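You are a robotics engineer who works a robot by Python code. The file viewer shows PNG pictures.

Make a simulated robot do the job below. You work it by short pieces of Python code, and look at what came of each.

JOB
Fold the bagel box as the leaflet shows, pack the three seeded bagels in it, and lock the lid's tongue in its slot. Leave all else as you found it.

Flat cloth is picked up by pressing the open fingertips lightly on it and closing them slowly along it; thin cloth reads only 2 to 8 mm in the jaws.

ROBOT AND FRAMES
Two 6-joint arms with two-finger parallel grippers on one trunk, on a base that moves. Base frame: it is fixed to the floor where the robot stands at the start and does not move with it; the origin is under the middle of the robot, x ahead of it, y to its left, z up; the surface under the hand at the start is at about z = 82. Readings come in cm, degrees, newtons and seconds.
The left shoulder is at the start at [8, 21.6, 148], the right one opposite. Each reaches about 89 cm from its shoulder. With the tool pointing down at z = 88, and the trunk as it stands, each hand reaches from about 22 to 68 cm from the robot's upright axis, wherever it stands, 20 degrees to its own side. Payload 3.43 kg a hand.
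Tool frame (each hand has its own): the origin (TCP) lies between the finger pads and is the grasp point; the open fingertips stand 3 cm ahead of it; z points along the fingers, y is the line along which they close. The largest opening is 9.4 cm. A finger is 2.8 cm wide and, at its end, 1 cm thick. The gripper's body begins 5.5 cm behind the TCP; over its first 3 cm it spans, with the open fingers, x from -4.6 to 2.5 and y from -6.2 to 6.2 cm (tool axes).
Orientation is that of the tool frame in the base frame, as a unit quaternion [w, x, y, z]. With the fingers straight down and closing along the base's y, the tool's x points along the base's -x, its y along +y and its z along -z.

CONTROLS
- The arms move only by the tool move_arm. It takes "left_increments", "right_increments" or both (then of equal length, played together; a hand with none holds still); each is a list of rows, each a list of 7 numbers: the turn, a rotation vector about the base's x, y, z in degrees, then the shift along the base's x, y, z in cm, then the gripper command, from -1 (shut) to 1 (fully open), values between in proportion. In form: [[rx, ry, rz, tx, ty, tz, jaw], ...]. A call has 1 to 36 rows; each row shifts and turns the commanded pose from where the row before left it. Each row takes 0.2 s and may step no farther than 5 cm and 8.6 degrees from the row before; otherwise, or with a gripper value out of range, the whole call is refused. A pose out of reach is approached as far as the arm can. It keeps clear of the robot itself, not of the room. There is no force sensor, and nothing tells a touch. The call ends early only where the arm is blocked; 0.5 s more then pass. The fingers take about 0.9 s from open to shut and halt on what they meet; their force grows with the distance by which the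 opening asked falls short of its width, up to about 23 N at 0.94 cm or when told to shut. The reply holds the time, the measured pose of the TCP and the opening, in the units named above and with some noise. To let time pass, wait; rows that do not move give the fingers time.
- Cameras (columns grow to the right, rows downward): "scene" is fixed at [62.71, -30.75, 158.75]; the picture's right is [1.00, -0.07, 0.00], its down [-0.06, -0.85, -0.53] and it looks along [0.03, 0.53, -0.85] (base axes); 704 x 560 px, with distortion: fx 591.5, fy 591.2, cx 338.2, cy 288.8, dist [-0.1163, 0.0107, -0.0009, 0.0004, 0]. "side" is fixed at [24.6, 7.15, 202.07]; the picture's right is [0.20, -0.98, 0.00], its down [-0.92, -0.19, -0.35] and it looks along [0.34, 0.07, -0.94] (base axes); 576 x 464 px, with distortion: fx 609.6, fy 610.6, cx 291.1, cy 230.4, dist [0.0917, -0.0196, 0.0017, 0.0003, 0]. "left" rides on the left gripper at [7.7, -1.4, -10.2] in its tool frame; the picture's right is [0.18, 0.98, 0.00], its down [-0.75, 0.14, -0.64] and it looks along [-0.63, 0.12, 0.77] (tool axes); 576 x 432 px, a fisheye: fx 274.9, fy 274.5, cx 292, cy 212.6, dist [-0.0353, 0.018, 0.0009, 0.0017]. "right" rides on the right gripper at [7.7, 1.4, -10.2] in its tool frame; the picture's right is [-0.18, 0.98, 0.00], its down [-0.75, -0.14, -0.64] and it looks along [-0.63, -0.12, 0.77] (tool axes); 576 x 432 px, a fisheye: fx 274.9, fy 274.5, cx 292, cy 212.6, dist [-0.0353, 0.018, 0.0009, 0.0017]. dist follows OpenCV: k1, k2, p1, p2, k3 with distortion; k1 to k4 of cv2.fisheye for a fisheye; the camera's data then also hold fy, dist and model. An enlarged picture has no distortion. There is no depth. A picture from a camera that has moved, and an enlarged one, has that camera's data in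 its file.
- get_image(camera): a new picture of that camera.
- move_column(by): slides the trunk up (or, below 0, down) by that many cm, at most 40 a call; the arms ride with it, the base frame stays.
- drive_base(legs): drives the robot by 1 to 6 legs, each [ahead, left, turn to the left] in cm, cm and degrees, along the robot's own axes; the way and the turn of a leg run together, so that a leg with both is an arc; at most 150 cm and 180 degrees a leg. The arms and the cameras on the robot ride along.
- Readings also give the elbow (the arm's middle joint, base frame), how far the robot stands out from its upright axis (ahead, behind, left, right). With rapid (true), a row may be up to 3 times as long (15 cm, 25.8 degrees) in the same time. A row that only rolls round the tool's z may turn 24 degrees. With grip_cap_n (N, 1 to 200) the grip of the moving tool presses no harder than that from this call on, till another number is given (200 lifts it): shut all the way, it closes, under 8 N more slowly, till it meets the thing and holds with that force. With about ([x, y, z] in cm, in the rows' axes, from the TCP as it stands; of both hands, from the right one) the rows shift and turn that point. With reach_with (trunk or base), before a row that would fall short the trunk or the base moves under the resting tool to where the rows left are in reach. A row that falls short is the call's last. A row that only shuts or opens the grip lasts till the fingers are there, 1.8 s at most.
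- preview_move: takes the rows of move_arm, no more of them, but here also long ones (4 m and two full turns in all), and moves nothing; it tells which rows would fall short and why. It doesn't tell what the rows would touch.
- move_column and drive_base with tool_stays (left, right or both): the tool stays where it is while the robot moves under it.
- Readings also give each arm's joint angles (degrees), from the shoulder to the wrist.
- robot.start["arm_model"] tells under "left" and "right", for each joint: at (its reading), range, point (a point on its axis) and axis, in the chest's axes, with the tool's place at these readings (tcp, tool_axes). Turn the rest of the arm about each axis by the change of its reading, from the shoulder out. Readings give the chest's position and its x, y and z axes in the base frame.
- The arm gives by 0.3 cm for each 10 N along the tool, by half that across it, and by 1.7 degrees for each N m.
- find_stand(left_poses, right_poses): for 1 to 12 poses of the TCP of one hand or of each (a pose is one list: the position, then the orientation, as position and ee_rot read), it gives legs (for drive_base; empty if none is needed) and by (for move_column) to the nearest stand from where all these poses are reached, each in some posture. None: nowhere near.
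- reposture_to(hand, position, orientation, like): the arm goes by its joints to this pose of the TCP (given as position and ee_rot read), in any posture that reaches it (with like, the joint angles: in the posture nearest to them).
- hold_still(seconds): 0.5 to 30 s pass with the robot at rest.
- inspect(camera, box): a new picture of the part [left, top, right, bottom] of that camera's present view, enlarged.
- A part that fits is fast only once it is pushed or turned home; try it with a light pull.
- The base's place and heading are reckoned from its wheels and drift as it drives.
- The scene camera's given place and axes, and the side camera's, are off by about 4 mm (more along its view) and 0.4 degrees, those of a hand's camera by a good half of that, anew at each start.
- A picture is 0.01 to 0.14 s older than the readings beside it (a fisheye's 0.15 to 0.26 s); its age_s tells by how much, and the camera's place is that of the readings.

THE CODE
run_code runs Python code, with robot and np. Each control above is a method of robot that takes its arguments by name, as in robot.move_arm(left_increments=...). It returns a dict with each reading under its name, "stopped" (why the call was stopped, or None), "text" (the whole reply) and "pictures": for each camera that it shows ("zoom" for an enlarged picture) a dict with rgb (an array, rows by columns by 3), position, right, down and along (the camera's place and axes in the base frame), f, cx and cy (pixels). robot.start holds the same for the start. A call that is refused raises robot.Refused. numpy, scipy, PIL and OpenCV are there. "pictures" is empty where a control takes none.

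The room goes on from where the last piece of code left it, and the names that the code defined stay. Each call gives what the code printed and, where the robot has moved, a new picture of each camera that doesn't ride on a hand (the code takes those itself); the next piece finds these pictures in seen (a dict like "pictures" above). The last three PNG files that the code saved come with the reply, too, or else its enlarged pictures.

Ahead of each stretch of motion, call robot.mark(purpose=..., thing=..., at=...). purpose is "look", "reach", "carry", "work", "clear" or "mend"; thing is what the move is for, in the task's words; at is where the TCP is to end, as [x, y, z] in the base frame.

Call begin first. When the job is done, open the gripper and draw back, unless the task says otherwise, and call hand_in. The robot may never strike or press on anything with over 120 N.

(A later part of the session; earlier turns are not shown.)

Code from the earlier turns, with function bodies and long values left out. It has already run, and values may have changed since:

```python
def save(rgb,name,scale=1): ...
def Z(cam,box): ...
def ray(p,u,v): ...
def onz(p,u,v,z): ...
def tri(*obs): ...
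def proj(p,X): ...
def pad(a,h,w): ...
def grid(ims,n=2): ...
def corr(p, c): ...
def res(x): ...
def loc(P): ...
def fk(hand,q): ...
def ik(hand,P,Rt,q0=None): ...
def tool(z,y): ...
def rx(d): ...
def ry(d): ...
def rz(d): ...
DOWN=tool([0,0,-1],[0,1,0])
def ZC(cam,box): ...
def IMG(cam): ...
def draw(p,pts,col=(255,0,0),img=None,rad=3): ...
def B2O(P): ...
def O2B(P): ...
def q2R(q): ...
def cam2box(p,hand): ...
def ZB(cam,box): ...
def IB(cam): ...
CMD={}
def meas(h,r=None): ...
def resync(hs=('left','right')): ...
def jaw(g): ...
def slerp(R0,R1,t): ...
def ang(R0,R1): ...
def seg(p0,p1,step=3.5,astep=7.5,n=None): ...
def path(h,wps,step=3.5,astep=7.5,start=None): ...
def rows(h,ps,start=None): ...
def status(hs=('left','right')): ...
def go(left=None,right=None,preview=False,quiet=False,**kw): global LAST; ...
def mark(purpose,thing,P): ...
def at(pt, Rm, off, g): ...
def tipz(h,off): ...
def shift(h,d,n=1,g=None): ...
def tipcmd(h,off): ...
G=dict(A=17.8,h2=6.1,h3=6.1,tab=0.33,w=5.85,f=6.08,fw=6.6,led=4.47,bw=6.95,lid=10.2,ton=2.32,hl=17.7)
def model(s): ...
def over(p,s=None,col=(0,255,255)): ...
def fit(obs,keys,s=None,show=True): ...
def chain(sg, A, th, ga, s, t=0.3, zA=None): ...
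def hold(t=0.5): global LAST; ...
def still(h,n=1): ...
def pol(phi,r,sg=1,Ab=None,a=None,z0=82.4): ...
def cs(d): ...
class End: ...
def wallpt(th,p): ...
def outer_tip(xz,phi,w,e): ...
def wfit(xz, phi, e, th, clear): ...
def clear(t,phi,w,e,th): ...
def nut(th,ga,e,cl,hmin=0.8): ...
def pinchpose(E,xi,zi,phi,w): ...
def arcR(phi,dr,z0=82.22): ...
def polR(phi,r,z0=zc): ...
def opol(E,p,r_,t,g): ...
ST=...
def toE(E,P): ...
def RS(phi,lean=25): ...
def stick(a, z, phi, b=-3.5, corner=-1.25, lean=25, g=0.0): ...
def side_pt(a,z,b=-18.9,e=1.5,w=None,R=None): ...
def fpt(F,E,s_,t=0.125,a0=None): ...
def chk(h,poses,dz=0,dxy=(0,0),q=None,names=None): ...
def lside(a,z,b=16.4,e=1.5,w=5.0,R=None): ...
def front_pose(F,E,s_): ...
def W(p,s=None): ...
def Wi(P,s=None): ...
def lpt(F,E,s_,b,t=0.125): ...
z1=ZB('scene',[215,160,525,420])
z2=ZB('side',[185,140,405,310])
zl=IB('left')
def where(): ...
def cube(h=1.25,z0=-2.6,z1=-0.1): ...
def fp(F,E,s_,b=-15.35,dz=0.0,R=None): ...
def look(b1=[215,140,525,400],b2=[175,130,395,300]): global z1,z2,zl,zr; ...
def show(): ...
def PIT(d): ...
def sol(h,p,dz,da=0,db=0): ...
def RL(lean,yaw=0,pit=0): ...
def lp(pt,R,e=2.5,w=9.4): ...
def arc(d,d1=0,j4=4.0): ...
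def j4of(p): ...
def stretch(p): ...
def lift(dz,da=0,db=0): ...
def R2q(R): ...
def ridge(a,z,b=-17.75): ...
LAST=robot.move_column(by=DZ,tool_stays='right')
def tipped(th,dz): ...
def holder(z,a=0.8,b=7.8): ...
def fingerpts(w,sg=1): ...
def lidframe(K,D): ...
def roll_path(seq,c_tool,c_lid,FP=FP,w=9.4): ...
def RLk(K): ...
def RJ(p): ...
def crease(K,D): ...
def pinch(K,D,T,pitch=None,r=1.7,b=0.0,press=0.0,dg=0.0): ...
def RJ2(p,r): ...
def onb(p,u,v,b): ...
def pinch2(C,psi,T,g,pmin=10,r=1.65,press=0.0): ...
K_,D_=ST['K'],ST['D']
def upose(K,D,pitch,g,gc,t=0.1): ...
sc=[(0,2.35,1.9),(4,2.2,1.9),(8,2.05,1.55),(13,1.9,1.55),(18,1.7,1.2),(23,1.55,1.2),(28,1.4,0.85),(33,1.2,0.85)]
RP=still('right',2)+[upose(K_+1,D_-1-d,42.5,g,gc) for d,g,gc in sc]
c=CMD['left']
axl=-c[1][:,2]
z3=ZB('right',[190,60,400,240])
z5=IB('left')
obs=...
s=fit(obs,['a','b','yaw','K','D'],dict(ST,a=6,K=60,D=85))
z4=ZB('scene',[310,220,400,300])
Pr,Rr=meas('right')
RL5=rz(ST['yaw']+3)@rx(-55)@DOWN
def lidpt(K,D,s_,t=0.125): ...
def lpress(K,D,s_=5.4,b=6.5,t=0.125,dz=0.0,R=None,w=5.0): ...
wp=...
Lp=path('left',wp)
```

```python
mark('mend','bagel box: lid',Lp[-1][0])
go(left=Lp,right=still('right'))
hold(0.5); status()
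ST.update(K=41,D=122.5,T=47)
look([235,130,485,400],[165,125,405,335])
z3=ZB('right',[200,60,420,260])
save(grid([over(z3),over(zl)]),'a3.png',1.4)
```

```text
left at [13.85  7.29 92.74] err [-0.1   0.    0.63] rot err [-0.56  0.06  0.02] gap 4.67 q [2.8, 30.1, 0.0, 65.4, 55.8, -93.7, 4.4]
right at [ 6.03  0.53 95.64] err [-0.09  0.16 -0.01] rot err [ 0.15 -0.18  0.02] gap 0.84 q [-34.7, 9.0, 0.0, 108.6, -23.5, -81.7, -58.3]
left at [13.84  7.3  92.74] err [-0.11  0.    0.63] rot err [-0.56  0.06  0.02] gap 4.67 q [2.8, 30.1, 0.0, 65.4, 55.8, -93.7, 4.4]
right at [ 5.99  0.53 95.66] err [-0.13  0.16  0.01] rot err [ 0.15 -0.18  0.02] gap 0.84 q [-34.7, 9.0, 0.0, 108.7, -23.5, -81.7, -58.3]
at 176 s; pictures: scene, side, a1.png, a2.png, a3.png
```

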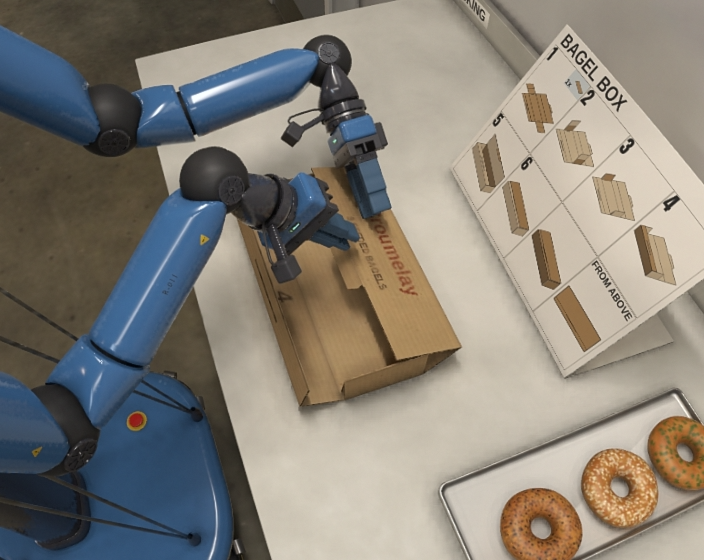

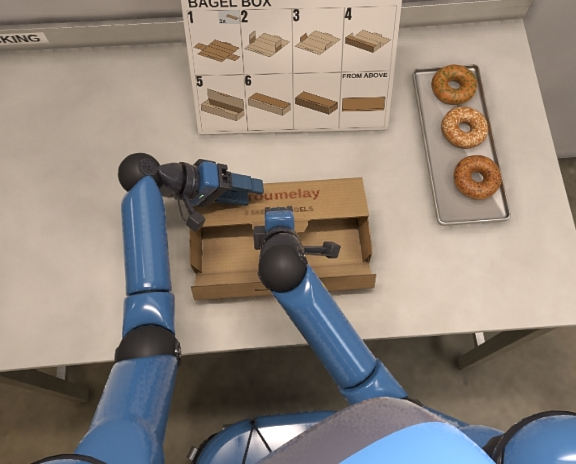

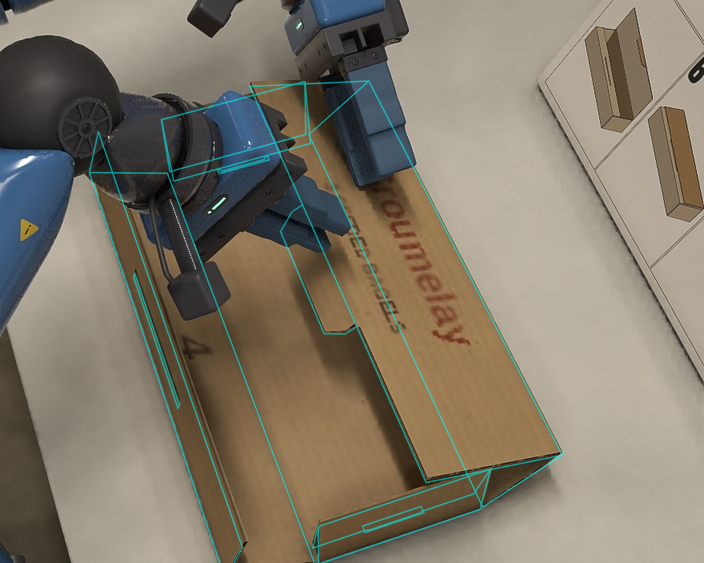

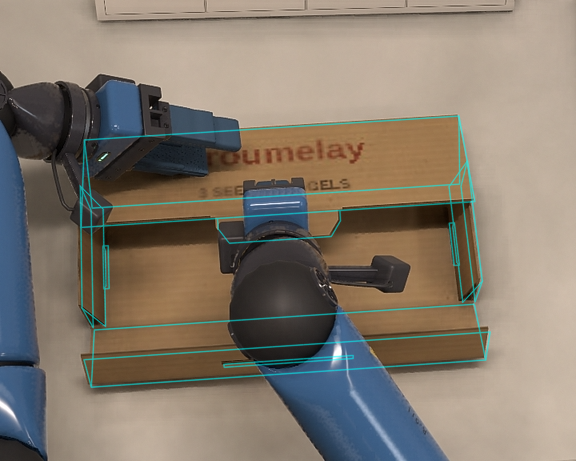

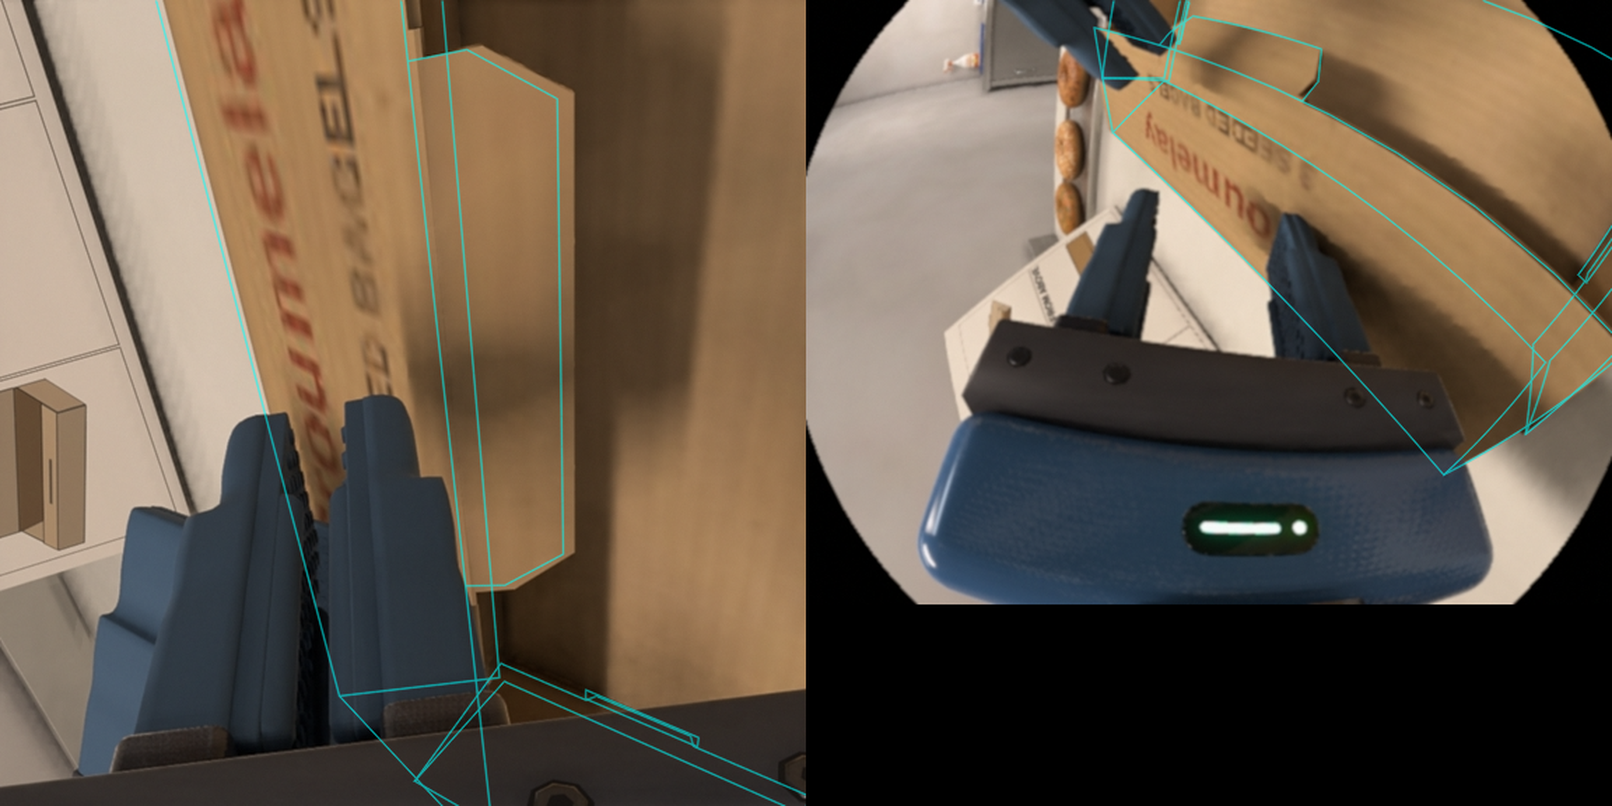

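```python
CT=crease(41,122.5)+[0.0,-0.03]; PS=163.5; r_=1.9
def frontpush(T,g,pitch=42.5,off=0.0):
    L_=CT+r_*cs(PS+T)+(0.13+off)*cs(PS+T-90); return at(W([L_[0],0,L_[1]]),RJ(pitch),[0,g/2,2.95],g)
A1=path('right',[frontpush(48,2.65,off=1.1)+[1.8]])
for a_ in A1: a_[2]=2.65
A2=[frontpush(T,2.65) for T in (50,65,80,93,105)]
A2[-1][2]=2.2
A3=[]
for T,gc in ((118,1.85),(125,1.85),(132,1.5),(139,1.5),(145,1.1),(151,1.1)):
    o=pinch2(CT,PS,T,gc,r=r_,press=0.15); A3.append(o)
RP=A1+A2+A3
for p in RP: print(p[0].round(2),p[2],'U',Wi(p[0]+p[1]@[0,-p[2]/2,2.95]).round(2))
chk('right',[A2[0],RP[-1]])
mark('work','bagel box: tongue',RP[-1][0])
go(left=shift('left',[0,0,-0.15],n=2),right=RP)
hold(0.5); status()
ST.update(T=145)
look([235,130,485,400],[165,125,405,335])
z3=ZB('right',[200,60,420,260]); z5=ZB('left',[150,0,400,150])
save(grid([over(z3),z5['rgb']]),'a3.png',1.4)
```

```text
[ 5.55  0.32 94.23] 2.65 U [ 1.81  0.04 10.7 ]
[ 4.98  0.28 92.8 ] 2.65 U [ 1.24 -0.    9.27]
[ 5.59  0.27 91.81] 2.65 U [ 1.84 -0.    8.28]
[ 5.89  0.27 91.41] 2.65 U [ 2.14 -0.    7.88]
[ 6.28  0.27 91.1 ] 2.65 U [ 2.53 -0.    7.57]
[ 6.67  0.26 90.93] 2.65 U [ 2.93 -0.    7.4 ]
[ 7.06  0.26 90.85] 2.2 U [ 3.15 -0.    7.17]
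[ 7.42  0.26 90.59] 1.85 U [ 3.38 -0.    6.79]
[ 7.42  0.26 90.49] 1.85 U [ 3.46 -0.    6.86]
[ 7.41  0.26 90.4 ] 1.5 U [ 3.43 -0.    6.81]
[ 7.41  0.26 90.32] 1.5 U [ 3.5  -0.    6.89]
[ 7.41  0.26 90.25] 1.1 U [ 3.45 -0.    6.81]
[ 7.41  0.26 90.19] 1.1 U [ 3.51 -0.    6.89]
   right  [ 5.6  0.3 91.8] [-35.   7.   0. 104. -24. -76. -56.] 0.0
   right  [ 7.4  0.3 90.2] [-37.   3.   0.  98. -39. -55. -43.] 0.0
left at [14.03  7.29 92.79] err [0.07 0.   0.83] rot err [-0.35 -0.32  0.07] gap 4.7 q [2.8, 30.2, 0.0, 65.0, 55.7, -93.3, 4.0]
right at [ 7.05  0.41 90.37] err [-0.36  0.15  0.18] rot err [ 0.33 -0.51 -0.04] gap 1.27 q [-36.8, 2.1, 0.0, 98.7, -39.8, -54.8, -42.8]
left at [14.02  7.3  92.79] err [0.06 0.   0.83] rot err [-0.35 -0.32  0.07] gap 4.68 q [2.8, 30.2, 0.0, 65.0, 55.7, -93.3, 4.0]
right at [ 7.05  0.42 90.36] err [-0.36  0.16  0.17] rot err [ 0.33 -0.51 -0.04] gap 1.26 q [-36.9, 2.1, 0.0, 98.7, -39.8, -54.9, -42.8]
at 179 s; pictures: scene, side, a1.png, a2.png, a3.png
```

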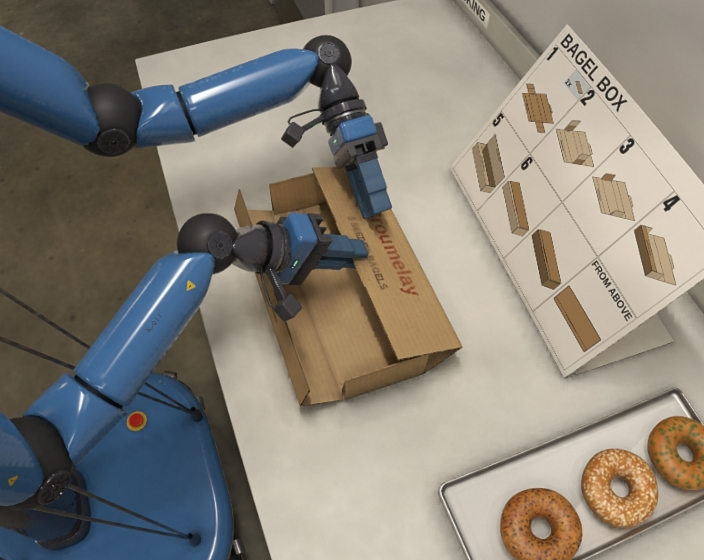

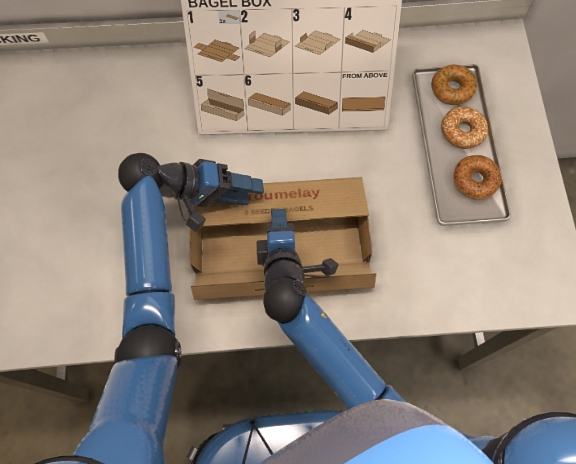

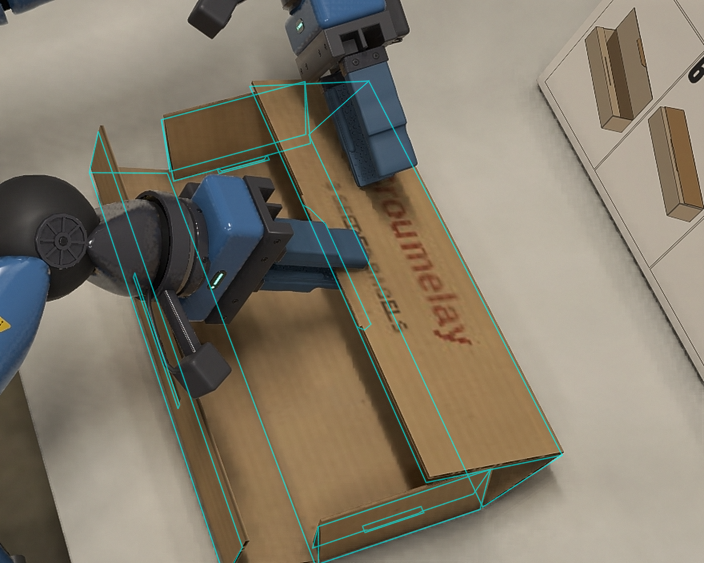

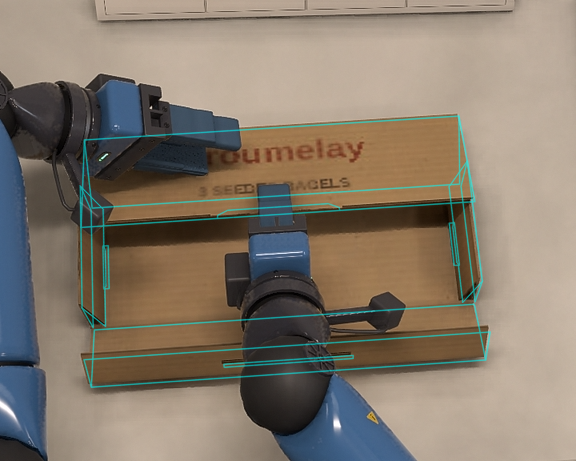

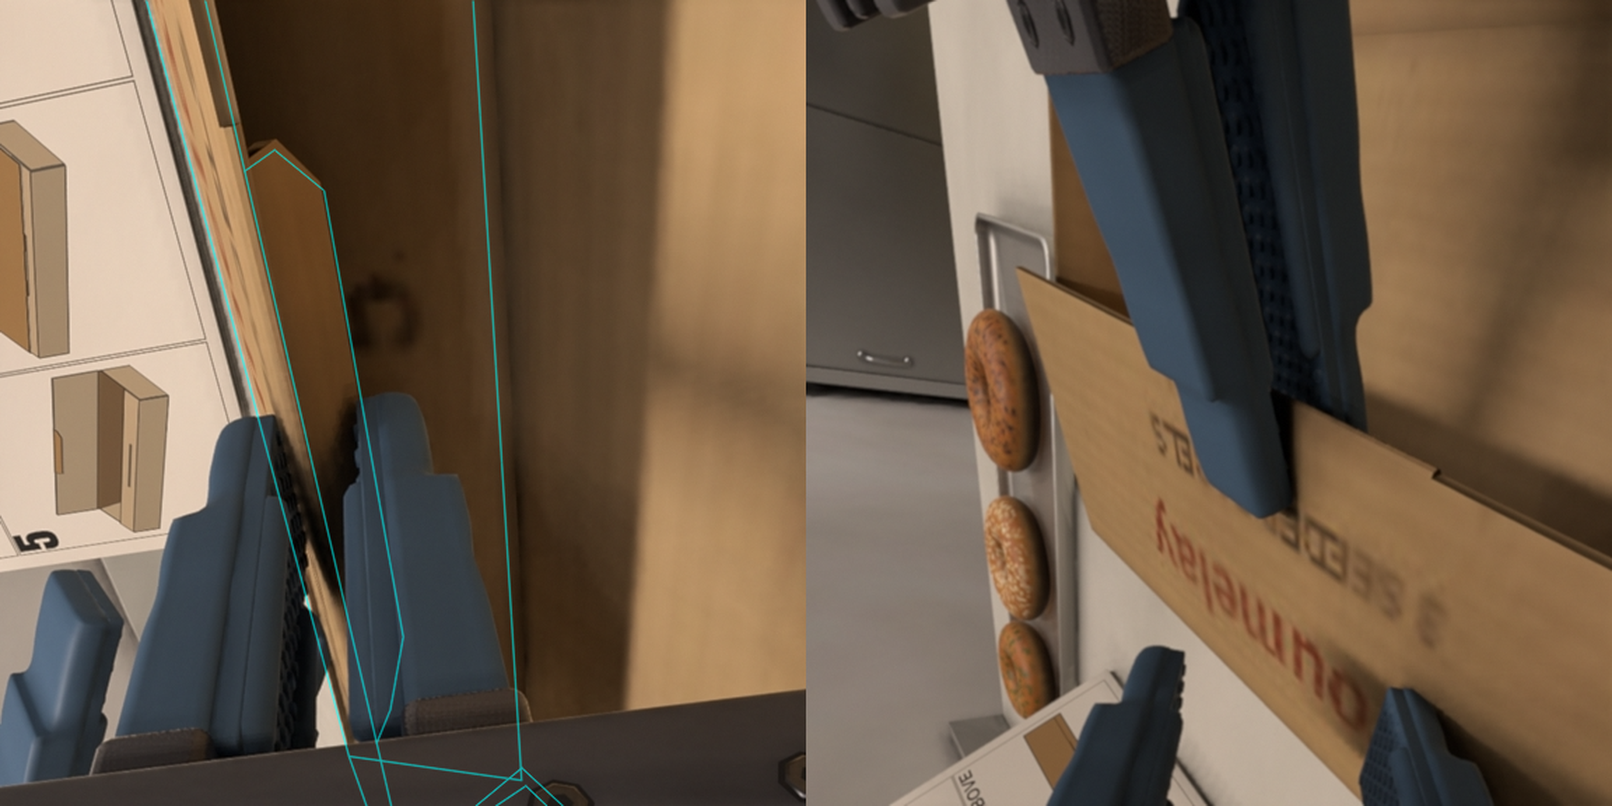

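```python
Pr,Rr=meas('right'); u0=Wi(Pr+Rr@[0,-0.63,2.95]); v=np.array([u0[0],u0[2]])-lidpt(41,122.5,0,0); sU=v@cs(163.5); print('sU',sU,'t',v@cs(73.5))
def upose(K,D,pitch,g,gc,t=0.11):
    p=lidpt(K,D,sU,t); o=at(W([p[0],0,p[1]]),RJ(pitch),[0,-g/2,2.95],gc); o[0]+=[0.15,0,0]; return o
R1=[upose(41,122.5,59,1.1,0.65),upose(41,122.5,59,0.85,0.65),upose(45,116.5,59,0.75,0.65),upose(50,110,59,0.7,0.65),upose(50,110,59,0.7,0.65),upose(51,106,59,0.65,0.2),upose(52,101,58,0.55,0.2),upose(52,96,57,0.5,0.2)]
R2=[upose(K,D,K+D-90,0.5,0.2) for K,D in ((51.5,89),(50,83),(48.5,77),(46.5,72),(44.5,67),(43,62))]
RP=R1+R2
lq=lpress(50,110); c=CMD['left']; axl=-c[1][:,2]
Lp=[c,lpress(41,122.5,dz=-0.3),lpress(45,116.5),lq,[lq[0]+[0.3,1.0,1.6],lq[1],5.0]]
Lp+=path('left',[[lq[0]+[0.6,4.8,3.8],lq[1],5.0,4.6],[lq[0]+[0.6,13.6,5.6],lq[1],5.0,4.6],[lq[0]+[0.6,17,6],lq[1],5.0,4.6]],start=Lp[-1])
print(len(Lp),len(RP)); chk('right',[R1[-1],R2[-1]]); chk('left',[Lp[-1]])
mark('work','bagel box: tongue',RP[-1][0])
go(left=Lp,right=RP)
hold(0.5); status()
ST.update(K=43,D=62,T=172)
look([235,110,485,400],[165,115,405,325])
z3=ZB('right',[200,60,420,260]); z5=IB('left')
save(grid([over(z3),over(z5)]),'a3.png',1.4)
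```

```text
sU 8.450250782257767 t 0.30730622958688647
9 14
   right  [ 7.4  0.3 93.6] [-36.   4.   0. 103. -35. -62. -50.] 0.0
   right  [14.8  0.2 97.9] [ -24.   36.    0.   80.   -6. -102.  -68.] 0.0
   left  [13.9 24.3 99.8] [  20.   38.    0.   65.   57. -112.    1.] 0.0
left at [13.87 24.38 99.67] err [-0.04  0.08 -0.15] rot err [-0.03  0.16  0.07] gap 4.99 q [20.1, 37.4, 0.0, 65.6, 57.4, -112.0, 0.9]
right at [14.72  0.12 97.91] err [-0.11 -0.08  0.05] rot err [-0.08 -0.08 -0.18] gap 0.46 q [-23.8, 34.8, 0.0, 81.7, -6.4, -102.6, -67.5]
left at [13.88 24.38 99.65] err [-0.03  0.08 -0.17] rot err [-0.03  0.16  0.07] gap 4.99 q [20.1, 37.4, 0.0, 65.6, 57.4, -112.0, 0.9]
right at [14.72  0.12 97.87] err [-0.11 -0.08  0.01] rot err [-0.09 -0.07 -0.12] gap 0.46 q [-23.8, 34.8, 0.0, 81.7, -6.4, -102.6, -67.5]
at 183 s; pictures: scene, side, a1.png, a2.png, a3.png
```

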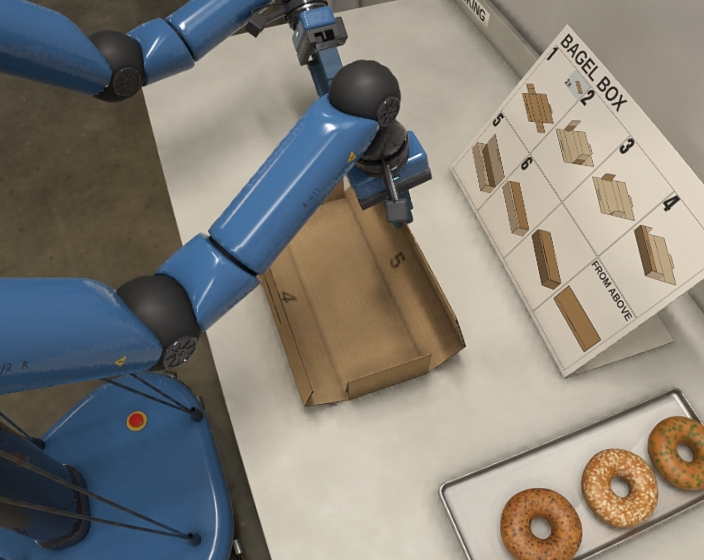

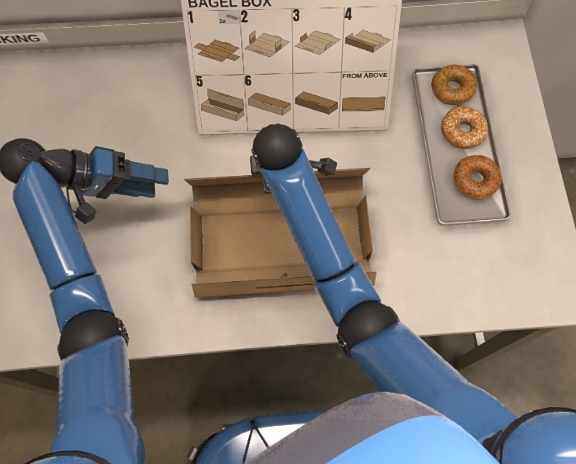

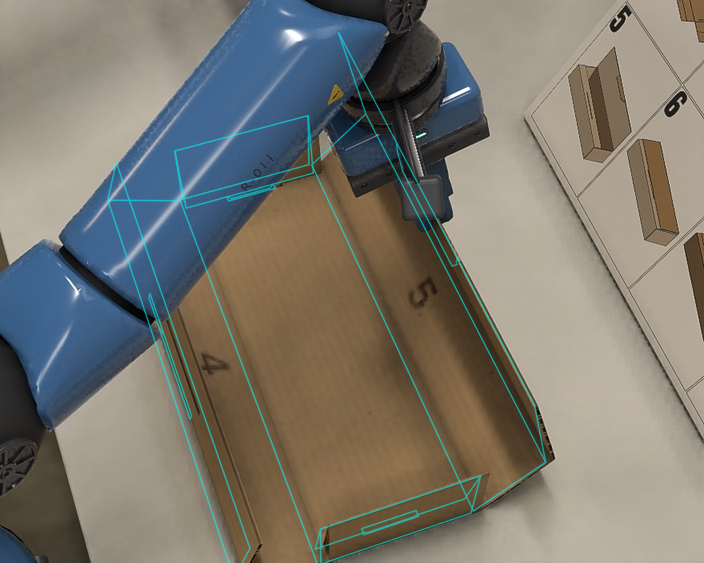

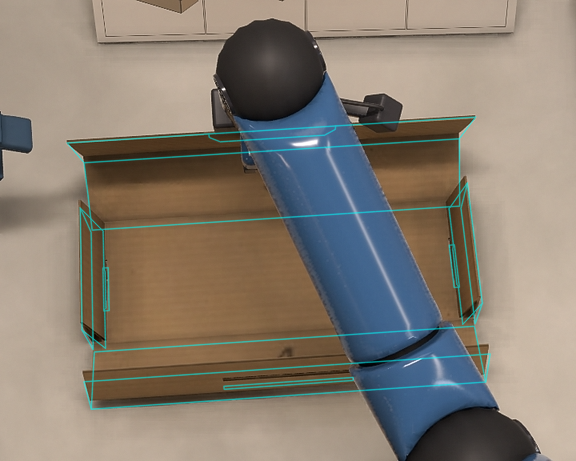

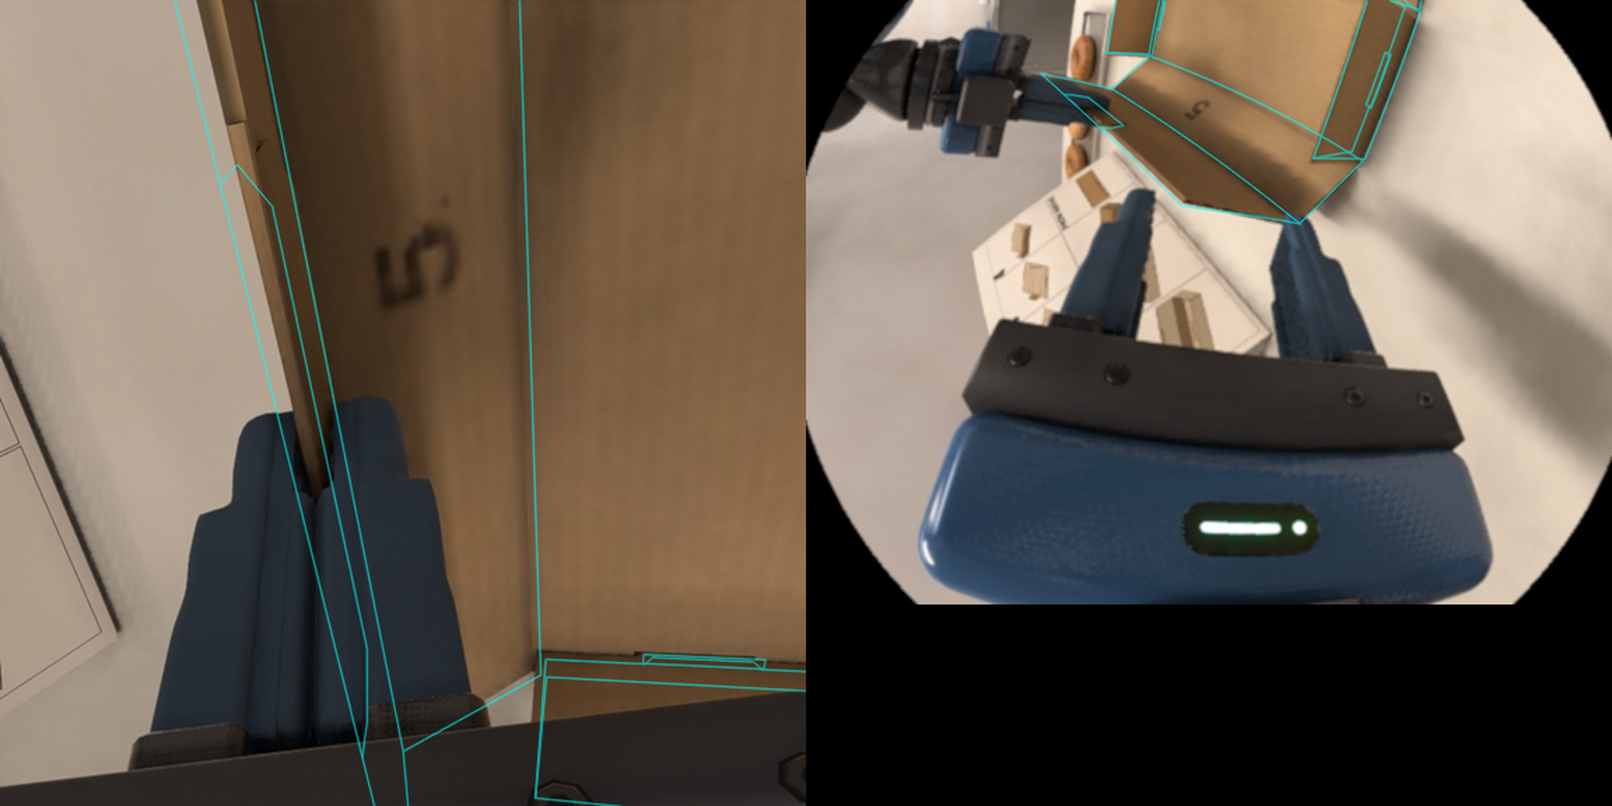

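```python
zb=ZB('side',[400,50,530,235]); zc=ZB('scene',[430,380,704,560]); zd=ZB('side',[380,300,576,420])
save(zb['rgb'],'a1.png',1.5); save(zc['rgb'],'a2.png',1.3); save(zd['rgb'],'a3.png',1.5)
```

```text
at 183 s; pictures: a1.png, a2.png, a3.png
```

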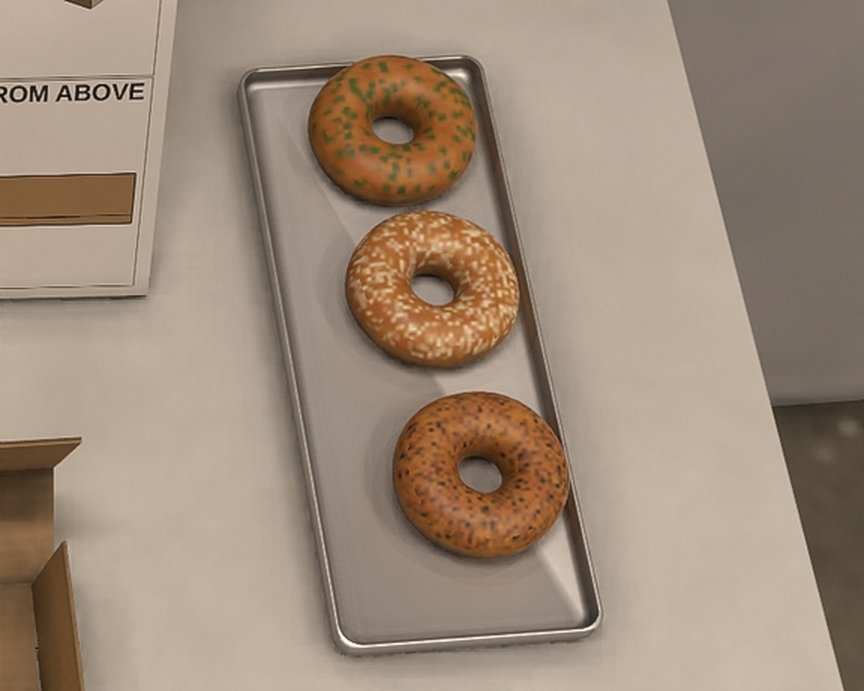

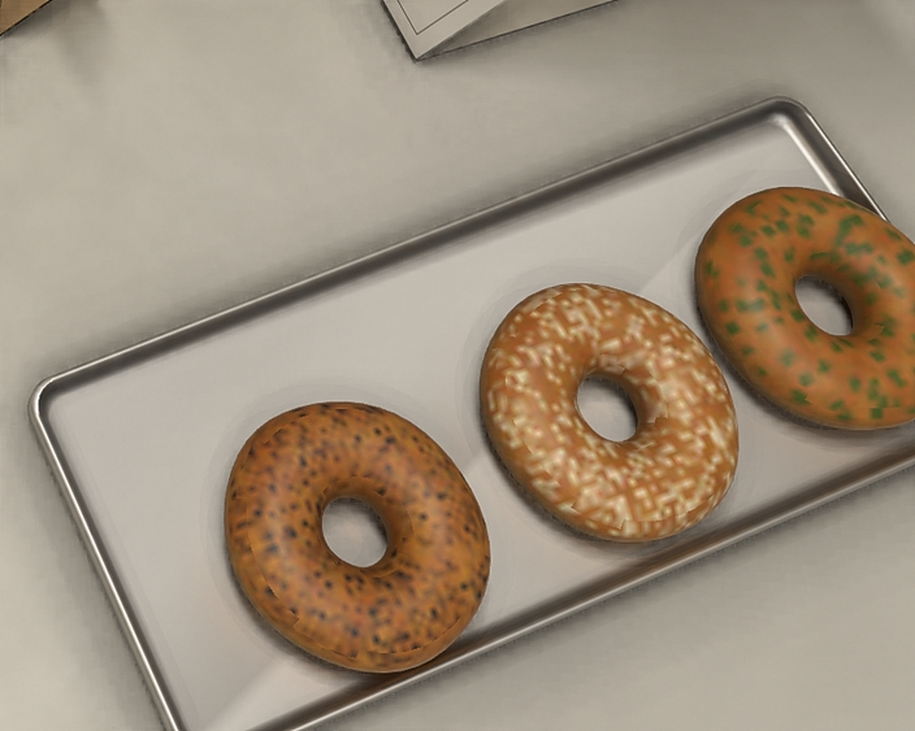

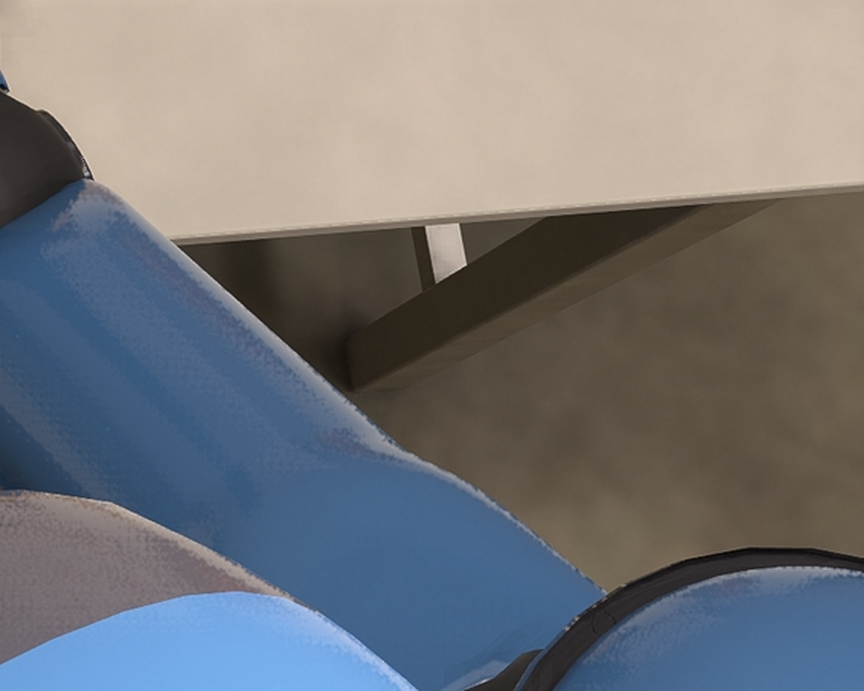

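```python
BG=[]
for (u1,v1),(u2,v2) in (((481,474),(354,532)),((433,289),(607,408)),((393,130),(824,304))):
    X,r=tri((zb,u1/1.5,v1/1.5),(zc,u2/1.3,v2/1.3)); BG.append(X); print(X.round(2),r)
print('leg foot',onz(zd,353/1.5,388/1.5,0).round(1),onz(zd,348/1.5,338/1.5,0).round(1))
print('dia',np.linalg.norm(onz(zb,392/1.5,474/1.5,83.8)-onz(zb,569/1.5,474/1.5,83.8)),np.linalg.norm(onz(zb,345/1.5,289/1.5,83.8)-onz(zb,520/1.5,289/1.5,83.8)),np.linalg.norm(onz(zb,308/1.5,129/1.5,83.8)-onz(zb,478/1.5,129/1.5,83.8)))
print('tray',[onz(zb,u/1.5,v/1.5,83.3).round(1) for u,v in((335,650),(603,630),(238,72),(482,56))])
print(LAST['stands out'],LAST['robot x, y, heading'],O2B(LAST['chest position']))
def RG(p,yaw=0): return rz(yaw)@PIT(p)@rz(90)@DOWN
for da,db,dz in((9,-14,0),(10,-12,0),(11,-12,0),(12,-8,0),(11,-14,3)):
    print(da,db,dz)
    for nm,h,p in (('far','right',at(BG[2]+[-2.6,0,-0.3],RG(18),[0,0,2.2],6)),('near up','right',at(BG[0]+[-2.6,0,9],RG(18),[0,0,2.2],6)),('pl+11 up','right',at(W([-2.6,11,12]),RG(18),[0,0,2.2],6)),('pl-11 up','right',at(W([-2.6,-11,12]),RG(18),[0,0,2.2],6)),('pl-11','right',at(W([-2.6,-11,1.5]),RG(18),[0,0,2.2],6)),('lid','left',lpress(88,80,b=3)),('lid up','left',lpress(43,62,b=8,t=2))):
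        q,e=sol(h,p,dz,da,db); print('  ',nm,q.round(0),round(e,2))
```

```text
[ 17.33 -42.19  83.91] [0.02, 0.02]
[ 29.35 -41.58  83.98] [0.04, 0.04]
[ 40.27 -41.1   84.04] [0.05, 0.05]
leg foot [-12.1 -54.8   0. ] [ -8.5 -55.1   0. ]
dia 10.04323959455449 10.248343498820985 10.239709792836125
tray [array([  7.6, -32.4,  83.3]), array([  7.6, -47.4,  83.3]), array([ 45.5, -32.6,  83.3]), array([ 45.5, -47.7,  83.3])]
[66.4, 40.0, 46.9, 34.0] [13.89, 1.55, 16.6] [-47.86  -0.28 134.37]
9 -14 0
   far [  5.  54.   0.  23.   2. -59. -96.] 0.0
   near up [   9.   11.    0.  113.    3. -107.  -98.] 0.0
   pl+11 up [ -59.   35.    0.   77.  -16. -103.  -35.] 0.0
   pl-11 up [ -42.   10.    0.  117.  -13. -113.  -55.] 0.0
   pl-11 [-42.   4.   0. 105. -12. -95. -50.] 0.0
   lid [  19.   10.    0.   99.   59. -114.    8.] 0.0
   lid up [  20.   29.    0.   75.   58. -112.    2.] 0.0
10 -12 0
   far [  7.  49.   0.  32.   2. -64. -98.] 0.0
   near up [  13.   10.    0.  114.    4. -107. -101.] 0.0
   pl+11 up [ -59.   32.    0.   83.  -16. -105.  -36.] 0.0
   pl-11 up [ -41.    7.    0.  121.  -13. -114.  -56.] 0.0
   pl-11 [-41.   1.   0. 109. -12. -96. -52.] 0.0
   lid [  17.    8.    0.  103.   59. -113.    9.] 0.0
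   lid up [  19.   27.    0.   79.   58. -112.    4.] 0.0
11 -12 0
   far [  7.  46.   0.  39.   2. -67. -97.] 0.0
   near up [  13.    9.    0.  116.    4. -108. -101.] 0.0
   pl+11 up [ -60.   31.    0.   85.  -16. -106.  -36.] 0.0
   pl-11 up [ -42.    6.    0.  123.  -13. -115.  -55.] 0.0
   pl-11 [-42.  -0.   0. 110. -12. -96. -51.] 0.0
   lid [  17.    6.    0.  104.   60. -113.   10.] 0.0
   lid up [  19.   25.    0.   82.   58. -113.    5.] 0.0
12 -8 0
   far [  11.   44.    0.   42.    4.  -69. -102.] 0.0
   near up [  19.    9.    0.  116.    6. -108. -106.] 0.0
   pl+11 up [ -59.   25.    0.   95.  -16. -110.  -38.] 0.0
   pl-11 up [ -38.    1.    0.  129.  -12. -115.  -59.] 0.0
   pl-11 [-38.  -6.   0. 115. -11. -95. -55.] 0.0
   lid [  12.    3.    0.  108.   59. -109.   13.] 0.0
   lid up [  15.   22.    0.   87.   59. -110.    9.] 0.0
11 -14 3
   far [  5.  48.   0.  29.   2. -59. -96.] 0.0
   near up [  10.    6.    0.  114.    3. -102.  -99.] 0.0
   pl+11 up [ -61.   33.    0.   77.  -16. -100.  -33.] 0.0
   pl-11 up [ -44.    6.    0.  117.  -13. -109.  -52.] 0.0
   pl-11 [-44.   1.   0. 103. -12. -91. -47.] 0.0
   lid [  20.    6.    0.   99.   58. -113.    3.] 0.0
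   lid up [  21.   26.    0.   75.   57. -111.   -1.] 0.0
at 183 s; pictures: none, as the robot has not moved
```

```python
DA,DB=11.5,-13.0
def gpose(c,pit=16,delta=0.35,g=5.3,back=0.0,yaw=0.0):
    # c: bagel centre; inner pad 0.45 in front of the hole's middle
    R=RG(pit,yaw); f=rz(yaw)@np.array([1.,0,0]); tube=np.array(c)-3.2*f
    off_in=(3.2-0.45)*np.cos(np.radians(pit))      # inner pad from tube centre, along the jaws' line
    P=tube+R@np.array([0,-off_in+g/2,delta-3.0])-R[:,2]*back
    return [P,R,g]
g1=gpose(BG[0]); print(g1[0],[ (g1[0]+g1[1]@[0,y,3]).round(2) for y in(-3.5,-2.65,2.65,3.5)])
c=CMD['right']; ax=-c[1][:,2]
hover1=gpose(BG[0],back=9.0); preD=[hover1[0]-[DA,DB,0],hover1[1],5.3]
RP=[[c[0],c[1],2.5],[c[0],c[1],4.5],[c[0]+ax*0.3,c[1],5.6]]
RP+=path('right',[[c[0]+ax*2.2,c[1],5.6,2.2],[c[0]+ax*4.6+[0,-0.8,0],c[1],5.6],[np.array([9.5,-8,102.4]),RG(19),5.3,4],[np.array([4,-20,99.5]),RG(19),5.3,4],preD+[3.5]],start=RP[-1])
chk('right',RP[3::2]+[preD])
for R_ in (RL5,rz(8)@RL5): print(sol('left',[CMD['left'][0],R_],0,DA,DB))
go(right=RP,preview=True)
```

```text
[ 13.39 -42.19  86.46] [array([ 17.59, -42.19,  84.54]), array([ 16.77, -42.19,  84.31]), array([ 11.67, -42.19,  82.85]), array([ 10.86, -42.19,  82.61])]
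   right  [ 14.3   0.2 100. ] [ -24.   36.    0.   84.   -6. -106.  -68.] 0.0
   right  [ 12.3  -3.1 102.3] [ -22.   32.    0.   95.   -7. -112.  -71.] 0.0
   right  [  9.5  -8.  102.4] [ -18.   25.    0.  107.   -6. -114.  -76.] 0.0
   right  [  6.8 -14.  101. ] [ -11.   19.    0.  115.   -4. -115.  -81.] 0.0
   right  [  4.  -20.   99.5] [  -3.   13.    0.  120.   -1. -114.  -88.] 0.0
   right  [  1.7 -24.6  97.3] [   4.    8.    0.  122.    1. -113.  -94.] 0.0
   right  [ -0.6 -29.2  95.1] [  12.    5.    0.  122.    4. -111. -101.] 0.0
   right  [ -0.6 -29.2  95.1] [  12.    5.    0.  122.    4. -111. -101.] 0.0
(array([  39.  ,   24.06,    0.  ,   83.68,   61.68, -115.2 ,   -4.04]), 5.995550800299489)
(array([  40.12,   22.62,    0.  ,   87.21,   62.23, -115.2 ,    1.7 ]), 4.051144814642573)
16 rows every row is in reach
at 183 s; pictures: scene, side
```

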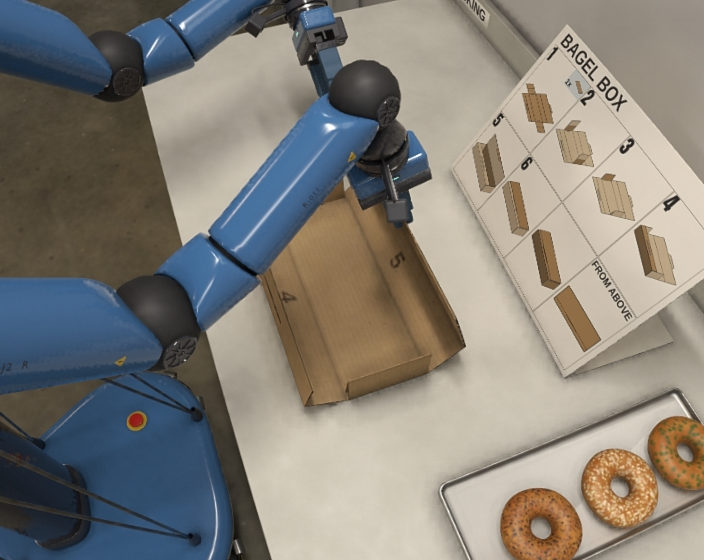

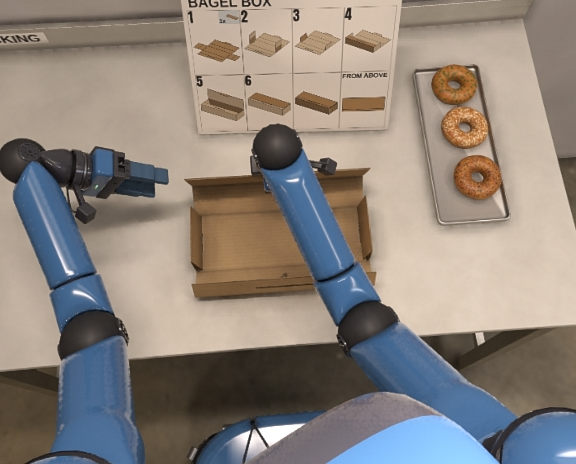

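```python
RLp=PIT(24)@rx(-8)@DOWN
park=[np.array([11.0,30,100.5])-[DA,DB,0],RLp,6.0]
Lp=path('left',[park],step=2.2,astep=5); print(len(Lp)); chk('left',Lp[::3]+[park])
RP=[[c[0],c[1],2.5],[c[0],c[1],4.5],[c[0]+ax*0.3,c[1],5.6]]
RP+=path('right',[[c[0]+ax*2.2,c[1],5.6,2.2],[c[0]+ax*4.6+[0,-0.8,0],c[1],5.6],[np.array([9.5,-8,102.2]),RG(21),5.3,4],[np.array([4,-20,99.3]),RG(21),5.3,4],preD+[3.5]],start=RP[-1])
go(left=Lp,right=RP,preview=True)
```

```text
11
   left  [12.6 26.  99.9] [  22.   35.    0.   73.   54. -114.    1.] 0.0
   left  [  8.7  31.1 100.1] [  26.   27.    0.   90.   45. -115.   -4.] 1.13
   left  [  4.7  36.2 100.3] [  31.   21.    0.  103.   35. -115.  -12.] 1.58
   left  [  0.8  41.3 100.4] [  36.   17.    0.  113.   26. -115.  -23.] 0.71
   left  [ -0.5  43.  100.5] [  38.   16.    0.  116.   23. -115.  -27.] 0.15
16 rows left hand would fall short: row 3, 4, 5, 6, 7, 8, 9, 11 (row 3: joint 5 at its end (1 is at the shoulder); short by 2.1 cm and 4.0 degrees; another posture of the arm reaches the last pose; with reach_with the robot looks for a place from which the rows are in reach)
at 183 s; pictures: scene, side
```

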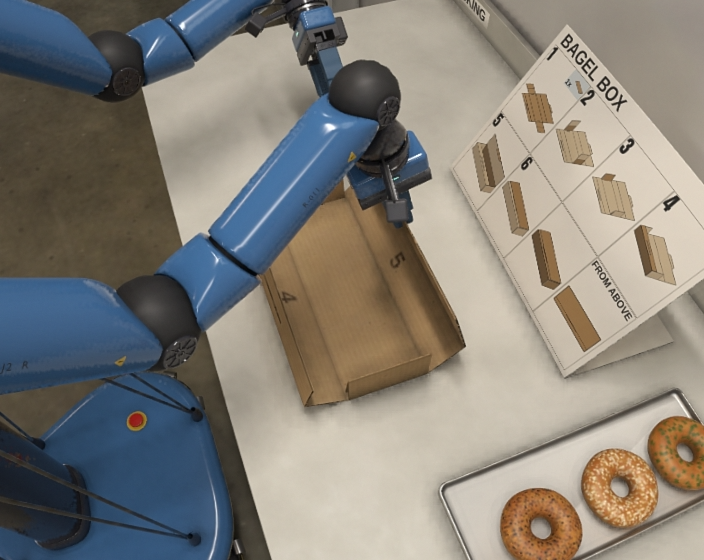

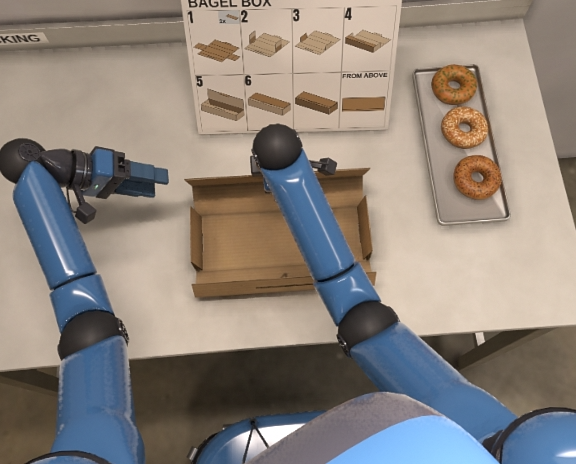

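```python
RLp=PIT(22)@rx(-4)@DOWN
park=[np.array([12.0,31,94.5])-[DA,DB,0],RLp,6.0]
c0l=CMD['left']
Lp=path('left',[[np.array([10.5,30.5,97.2]),slerp(c0l[1],RLp,0.5),5.5],park],step=2.4,astep=5); print(len(Lp)); chk('left',Lp[::2]+[park])
r=robot.preview_move(left_increments=rows('left',Lp))['text']; print(r)
if 'every row' in r:
    mark('clear','bagel box: tongue',RP[-1][0])
    go(left=Lp,right=RP)
    hold(0.5)
    ST.update(K=45,D=60,T=90)
    look([235,110,485,400],[165,115,405,325])
```

```text
14
   left  [13.3 25.3 99.4] [  21.   36.    0.   70.   54. -113.    0.] 0.0
   left  [12.2 27.4 98.5] [  22.   32.    0.   78.   46. -113.   -2.] 0.0
   left  [11.1 29.5 97.6] [  22.   29.    0.   85.   39. -113.   -5.] 0.0
   left  [ 9.2 32.2 96.9] [  24.   25.    0.   92.   32. -112.  -10.] 0.0
   left  [ 6.8 35.6 96.2] [  27.   22.    0.   98.   27. -112.  -15.] 0.0
   left  [ 4.2 38.9 95.5] [  31.   18.    0.  103.   22. -110.  -21.] 0.0
   left  [ 1.8 42.3 94.8] [  34.   15.    0.  107.   18. -107.  -27.] 0.0
   left  [ 0.5 44.  94.5] [  36.   13.    0.  109.   17. -105.  -30.] 0.0
every row is in reach
left at [ 0.5  43.87 94.56] err [-0.   -0.13  0.06] rot err [ 0.05 -0.07 -0.18] gap 5.97 q [35.8, 12.9, 0.0, 108.7, 16.7, -105.0, -30.4]
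right at [ -0.63 -29.23  94.98] err [-0.04 -0.04 -0.13] rot err [ 0.43 -0.08  0.07] gap 5.29 q [12.9, 4.6, 0.0, 122.2, 4.0, -111.1, -100.6]
at 188 s; pictures: scene, side, a1.png, a2.png, a3.png
```

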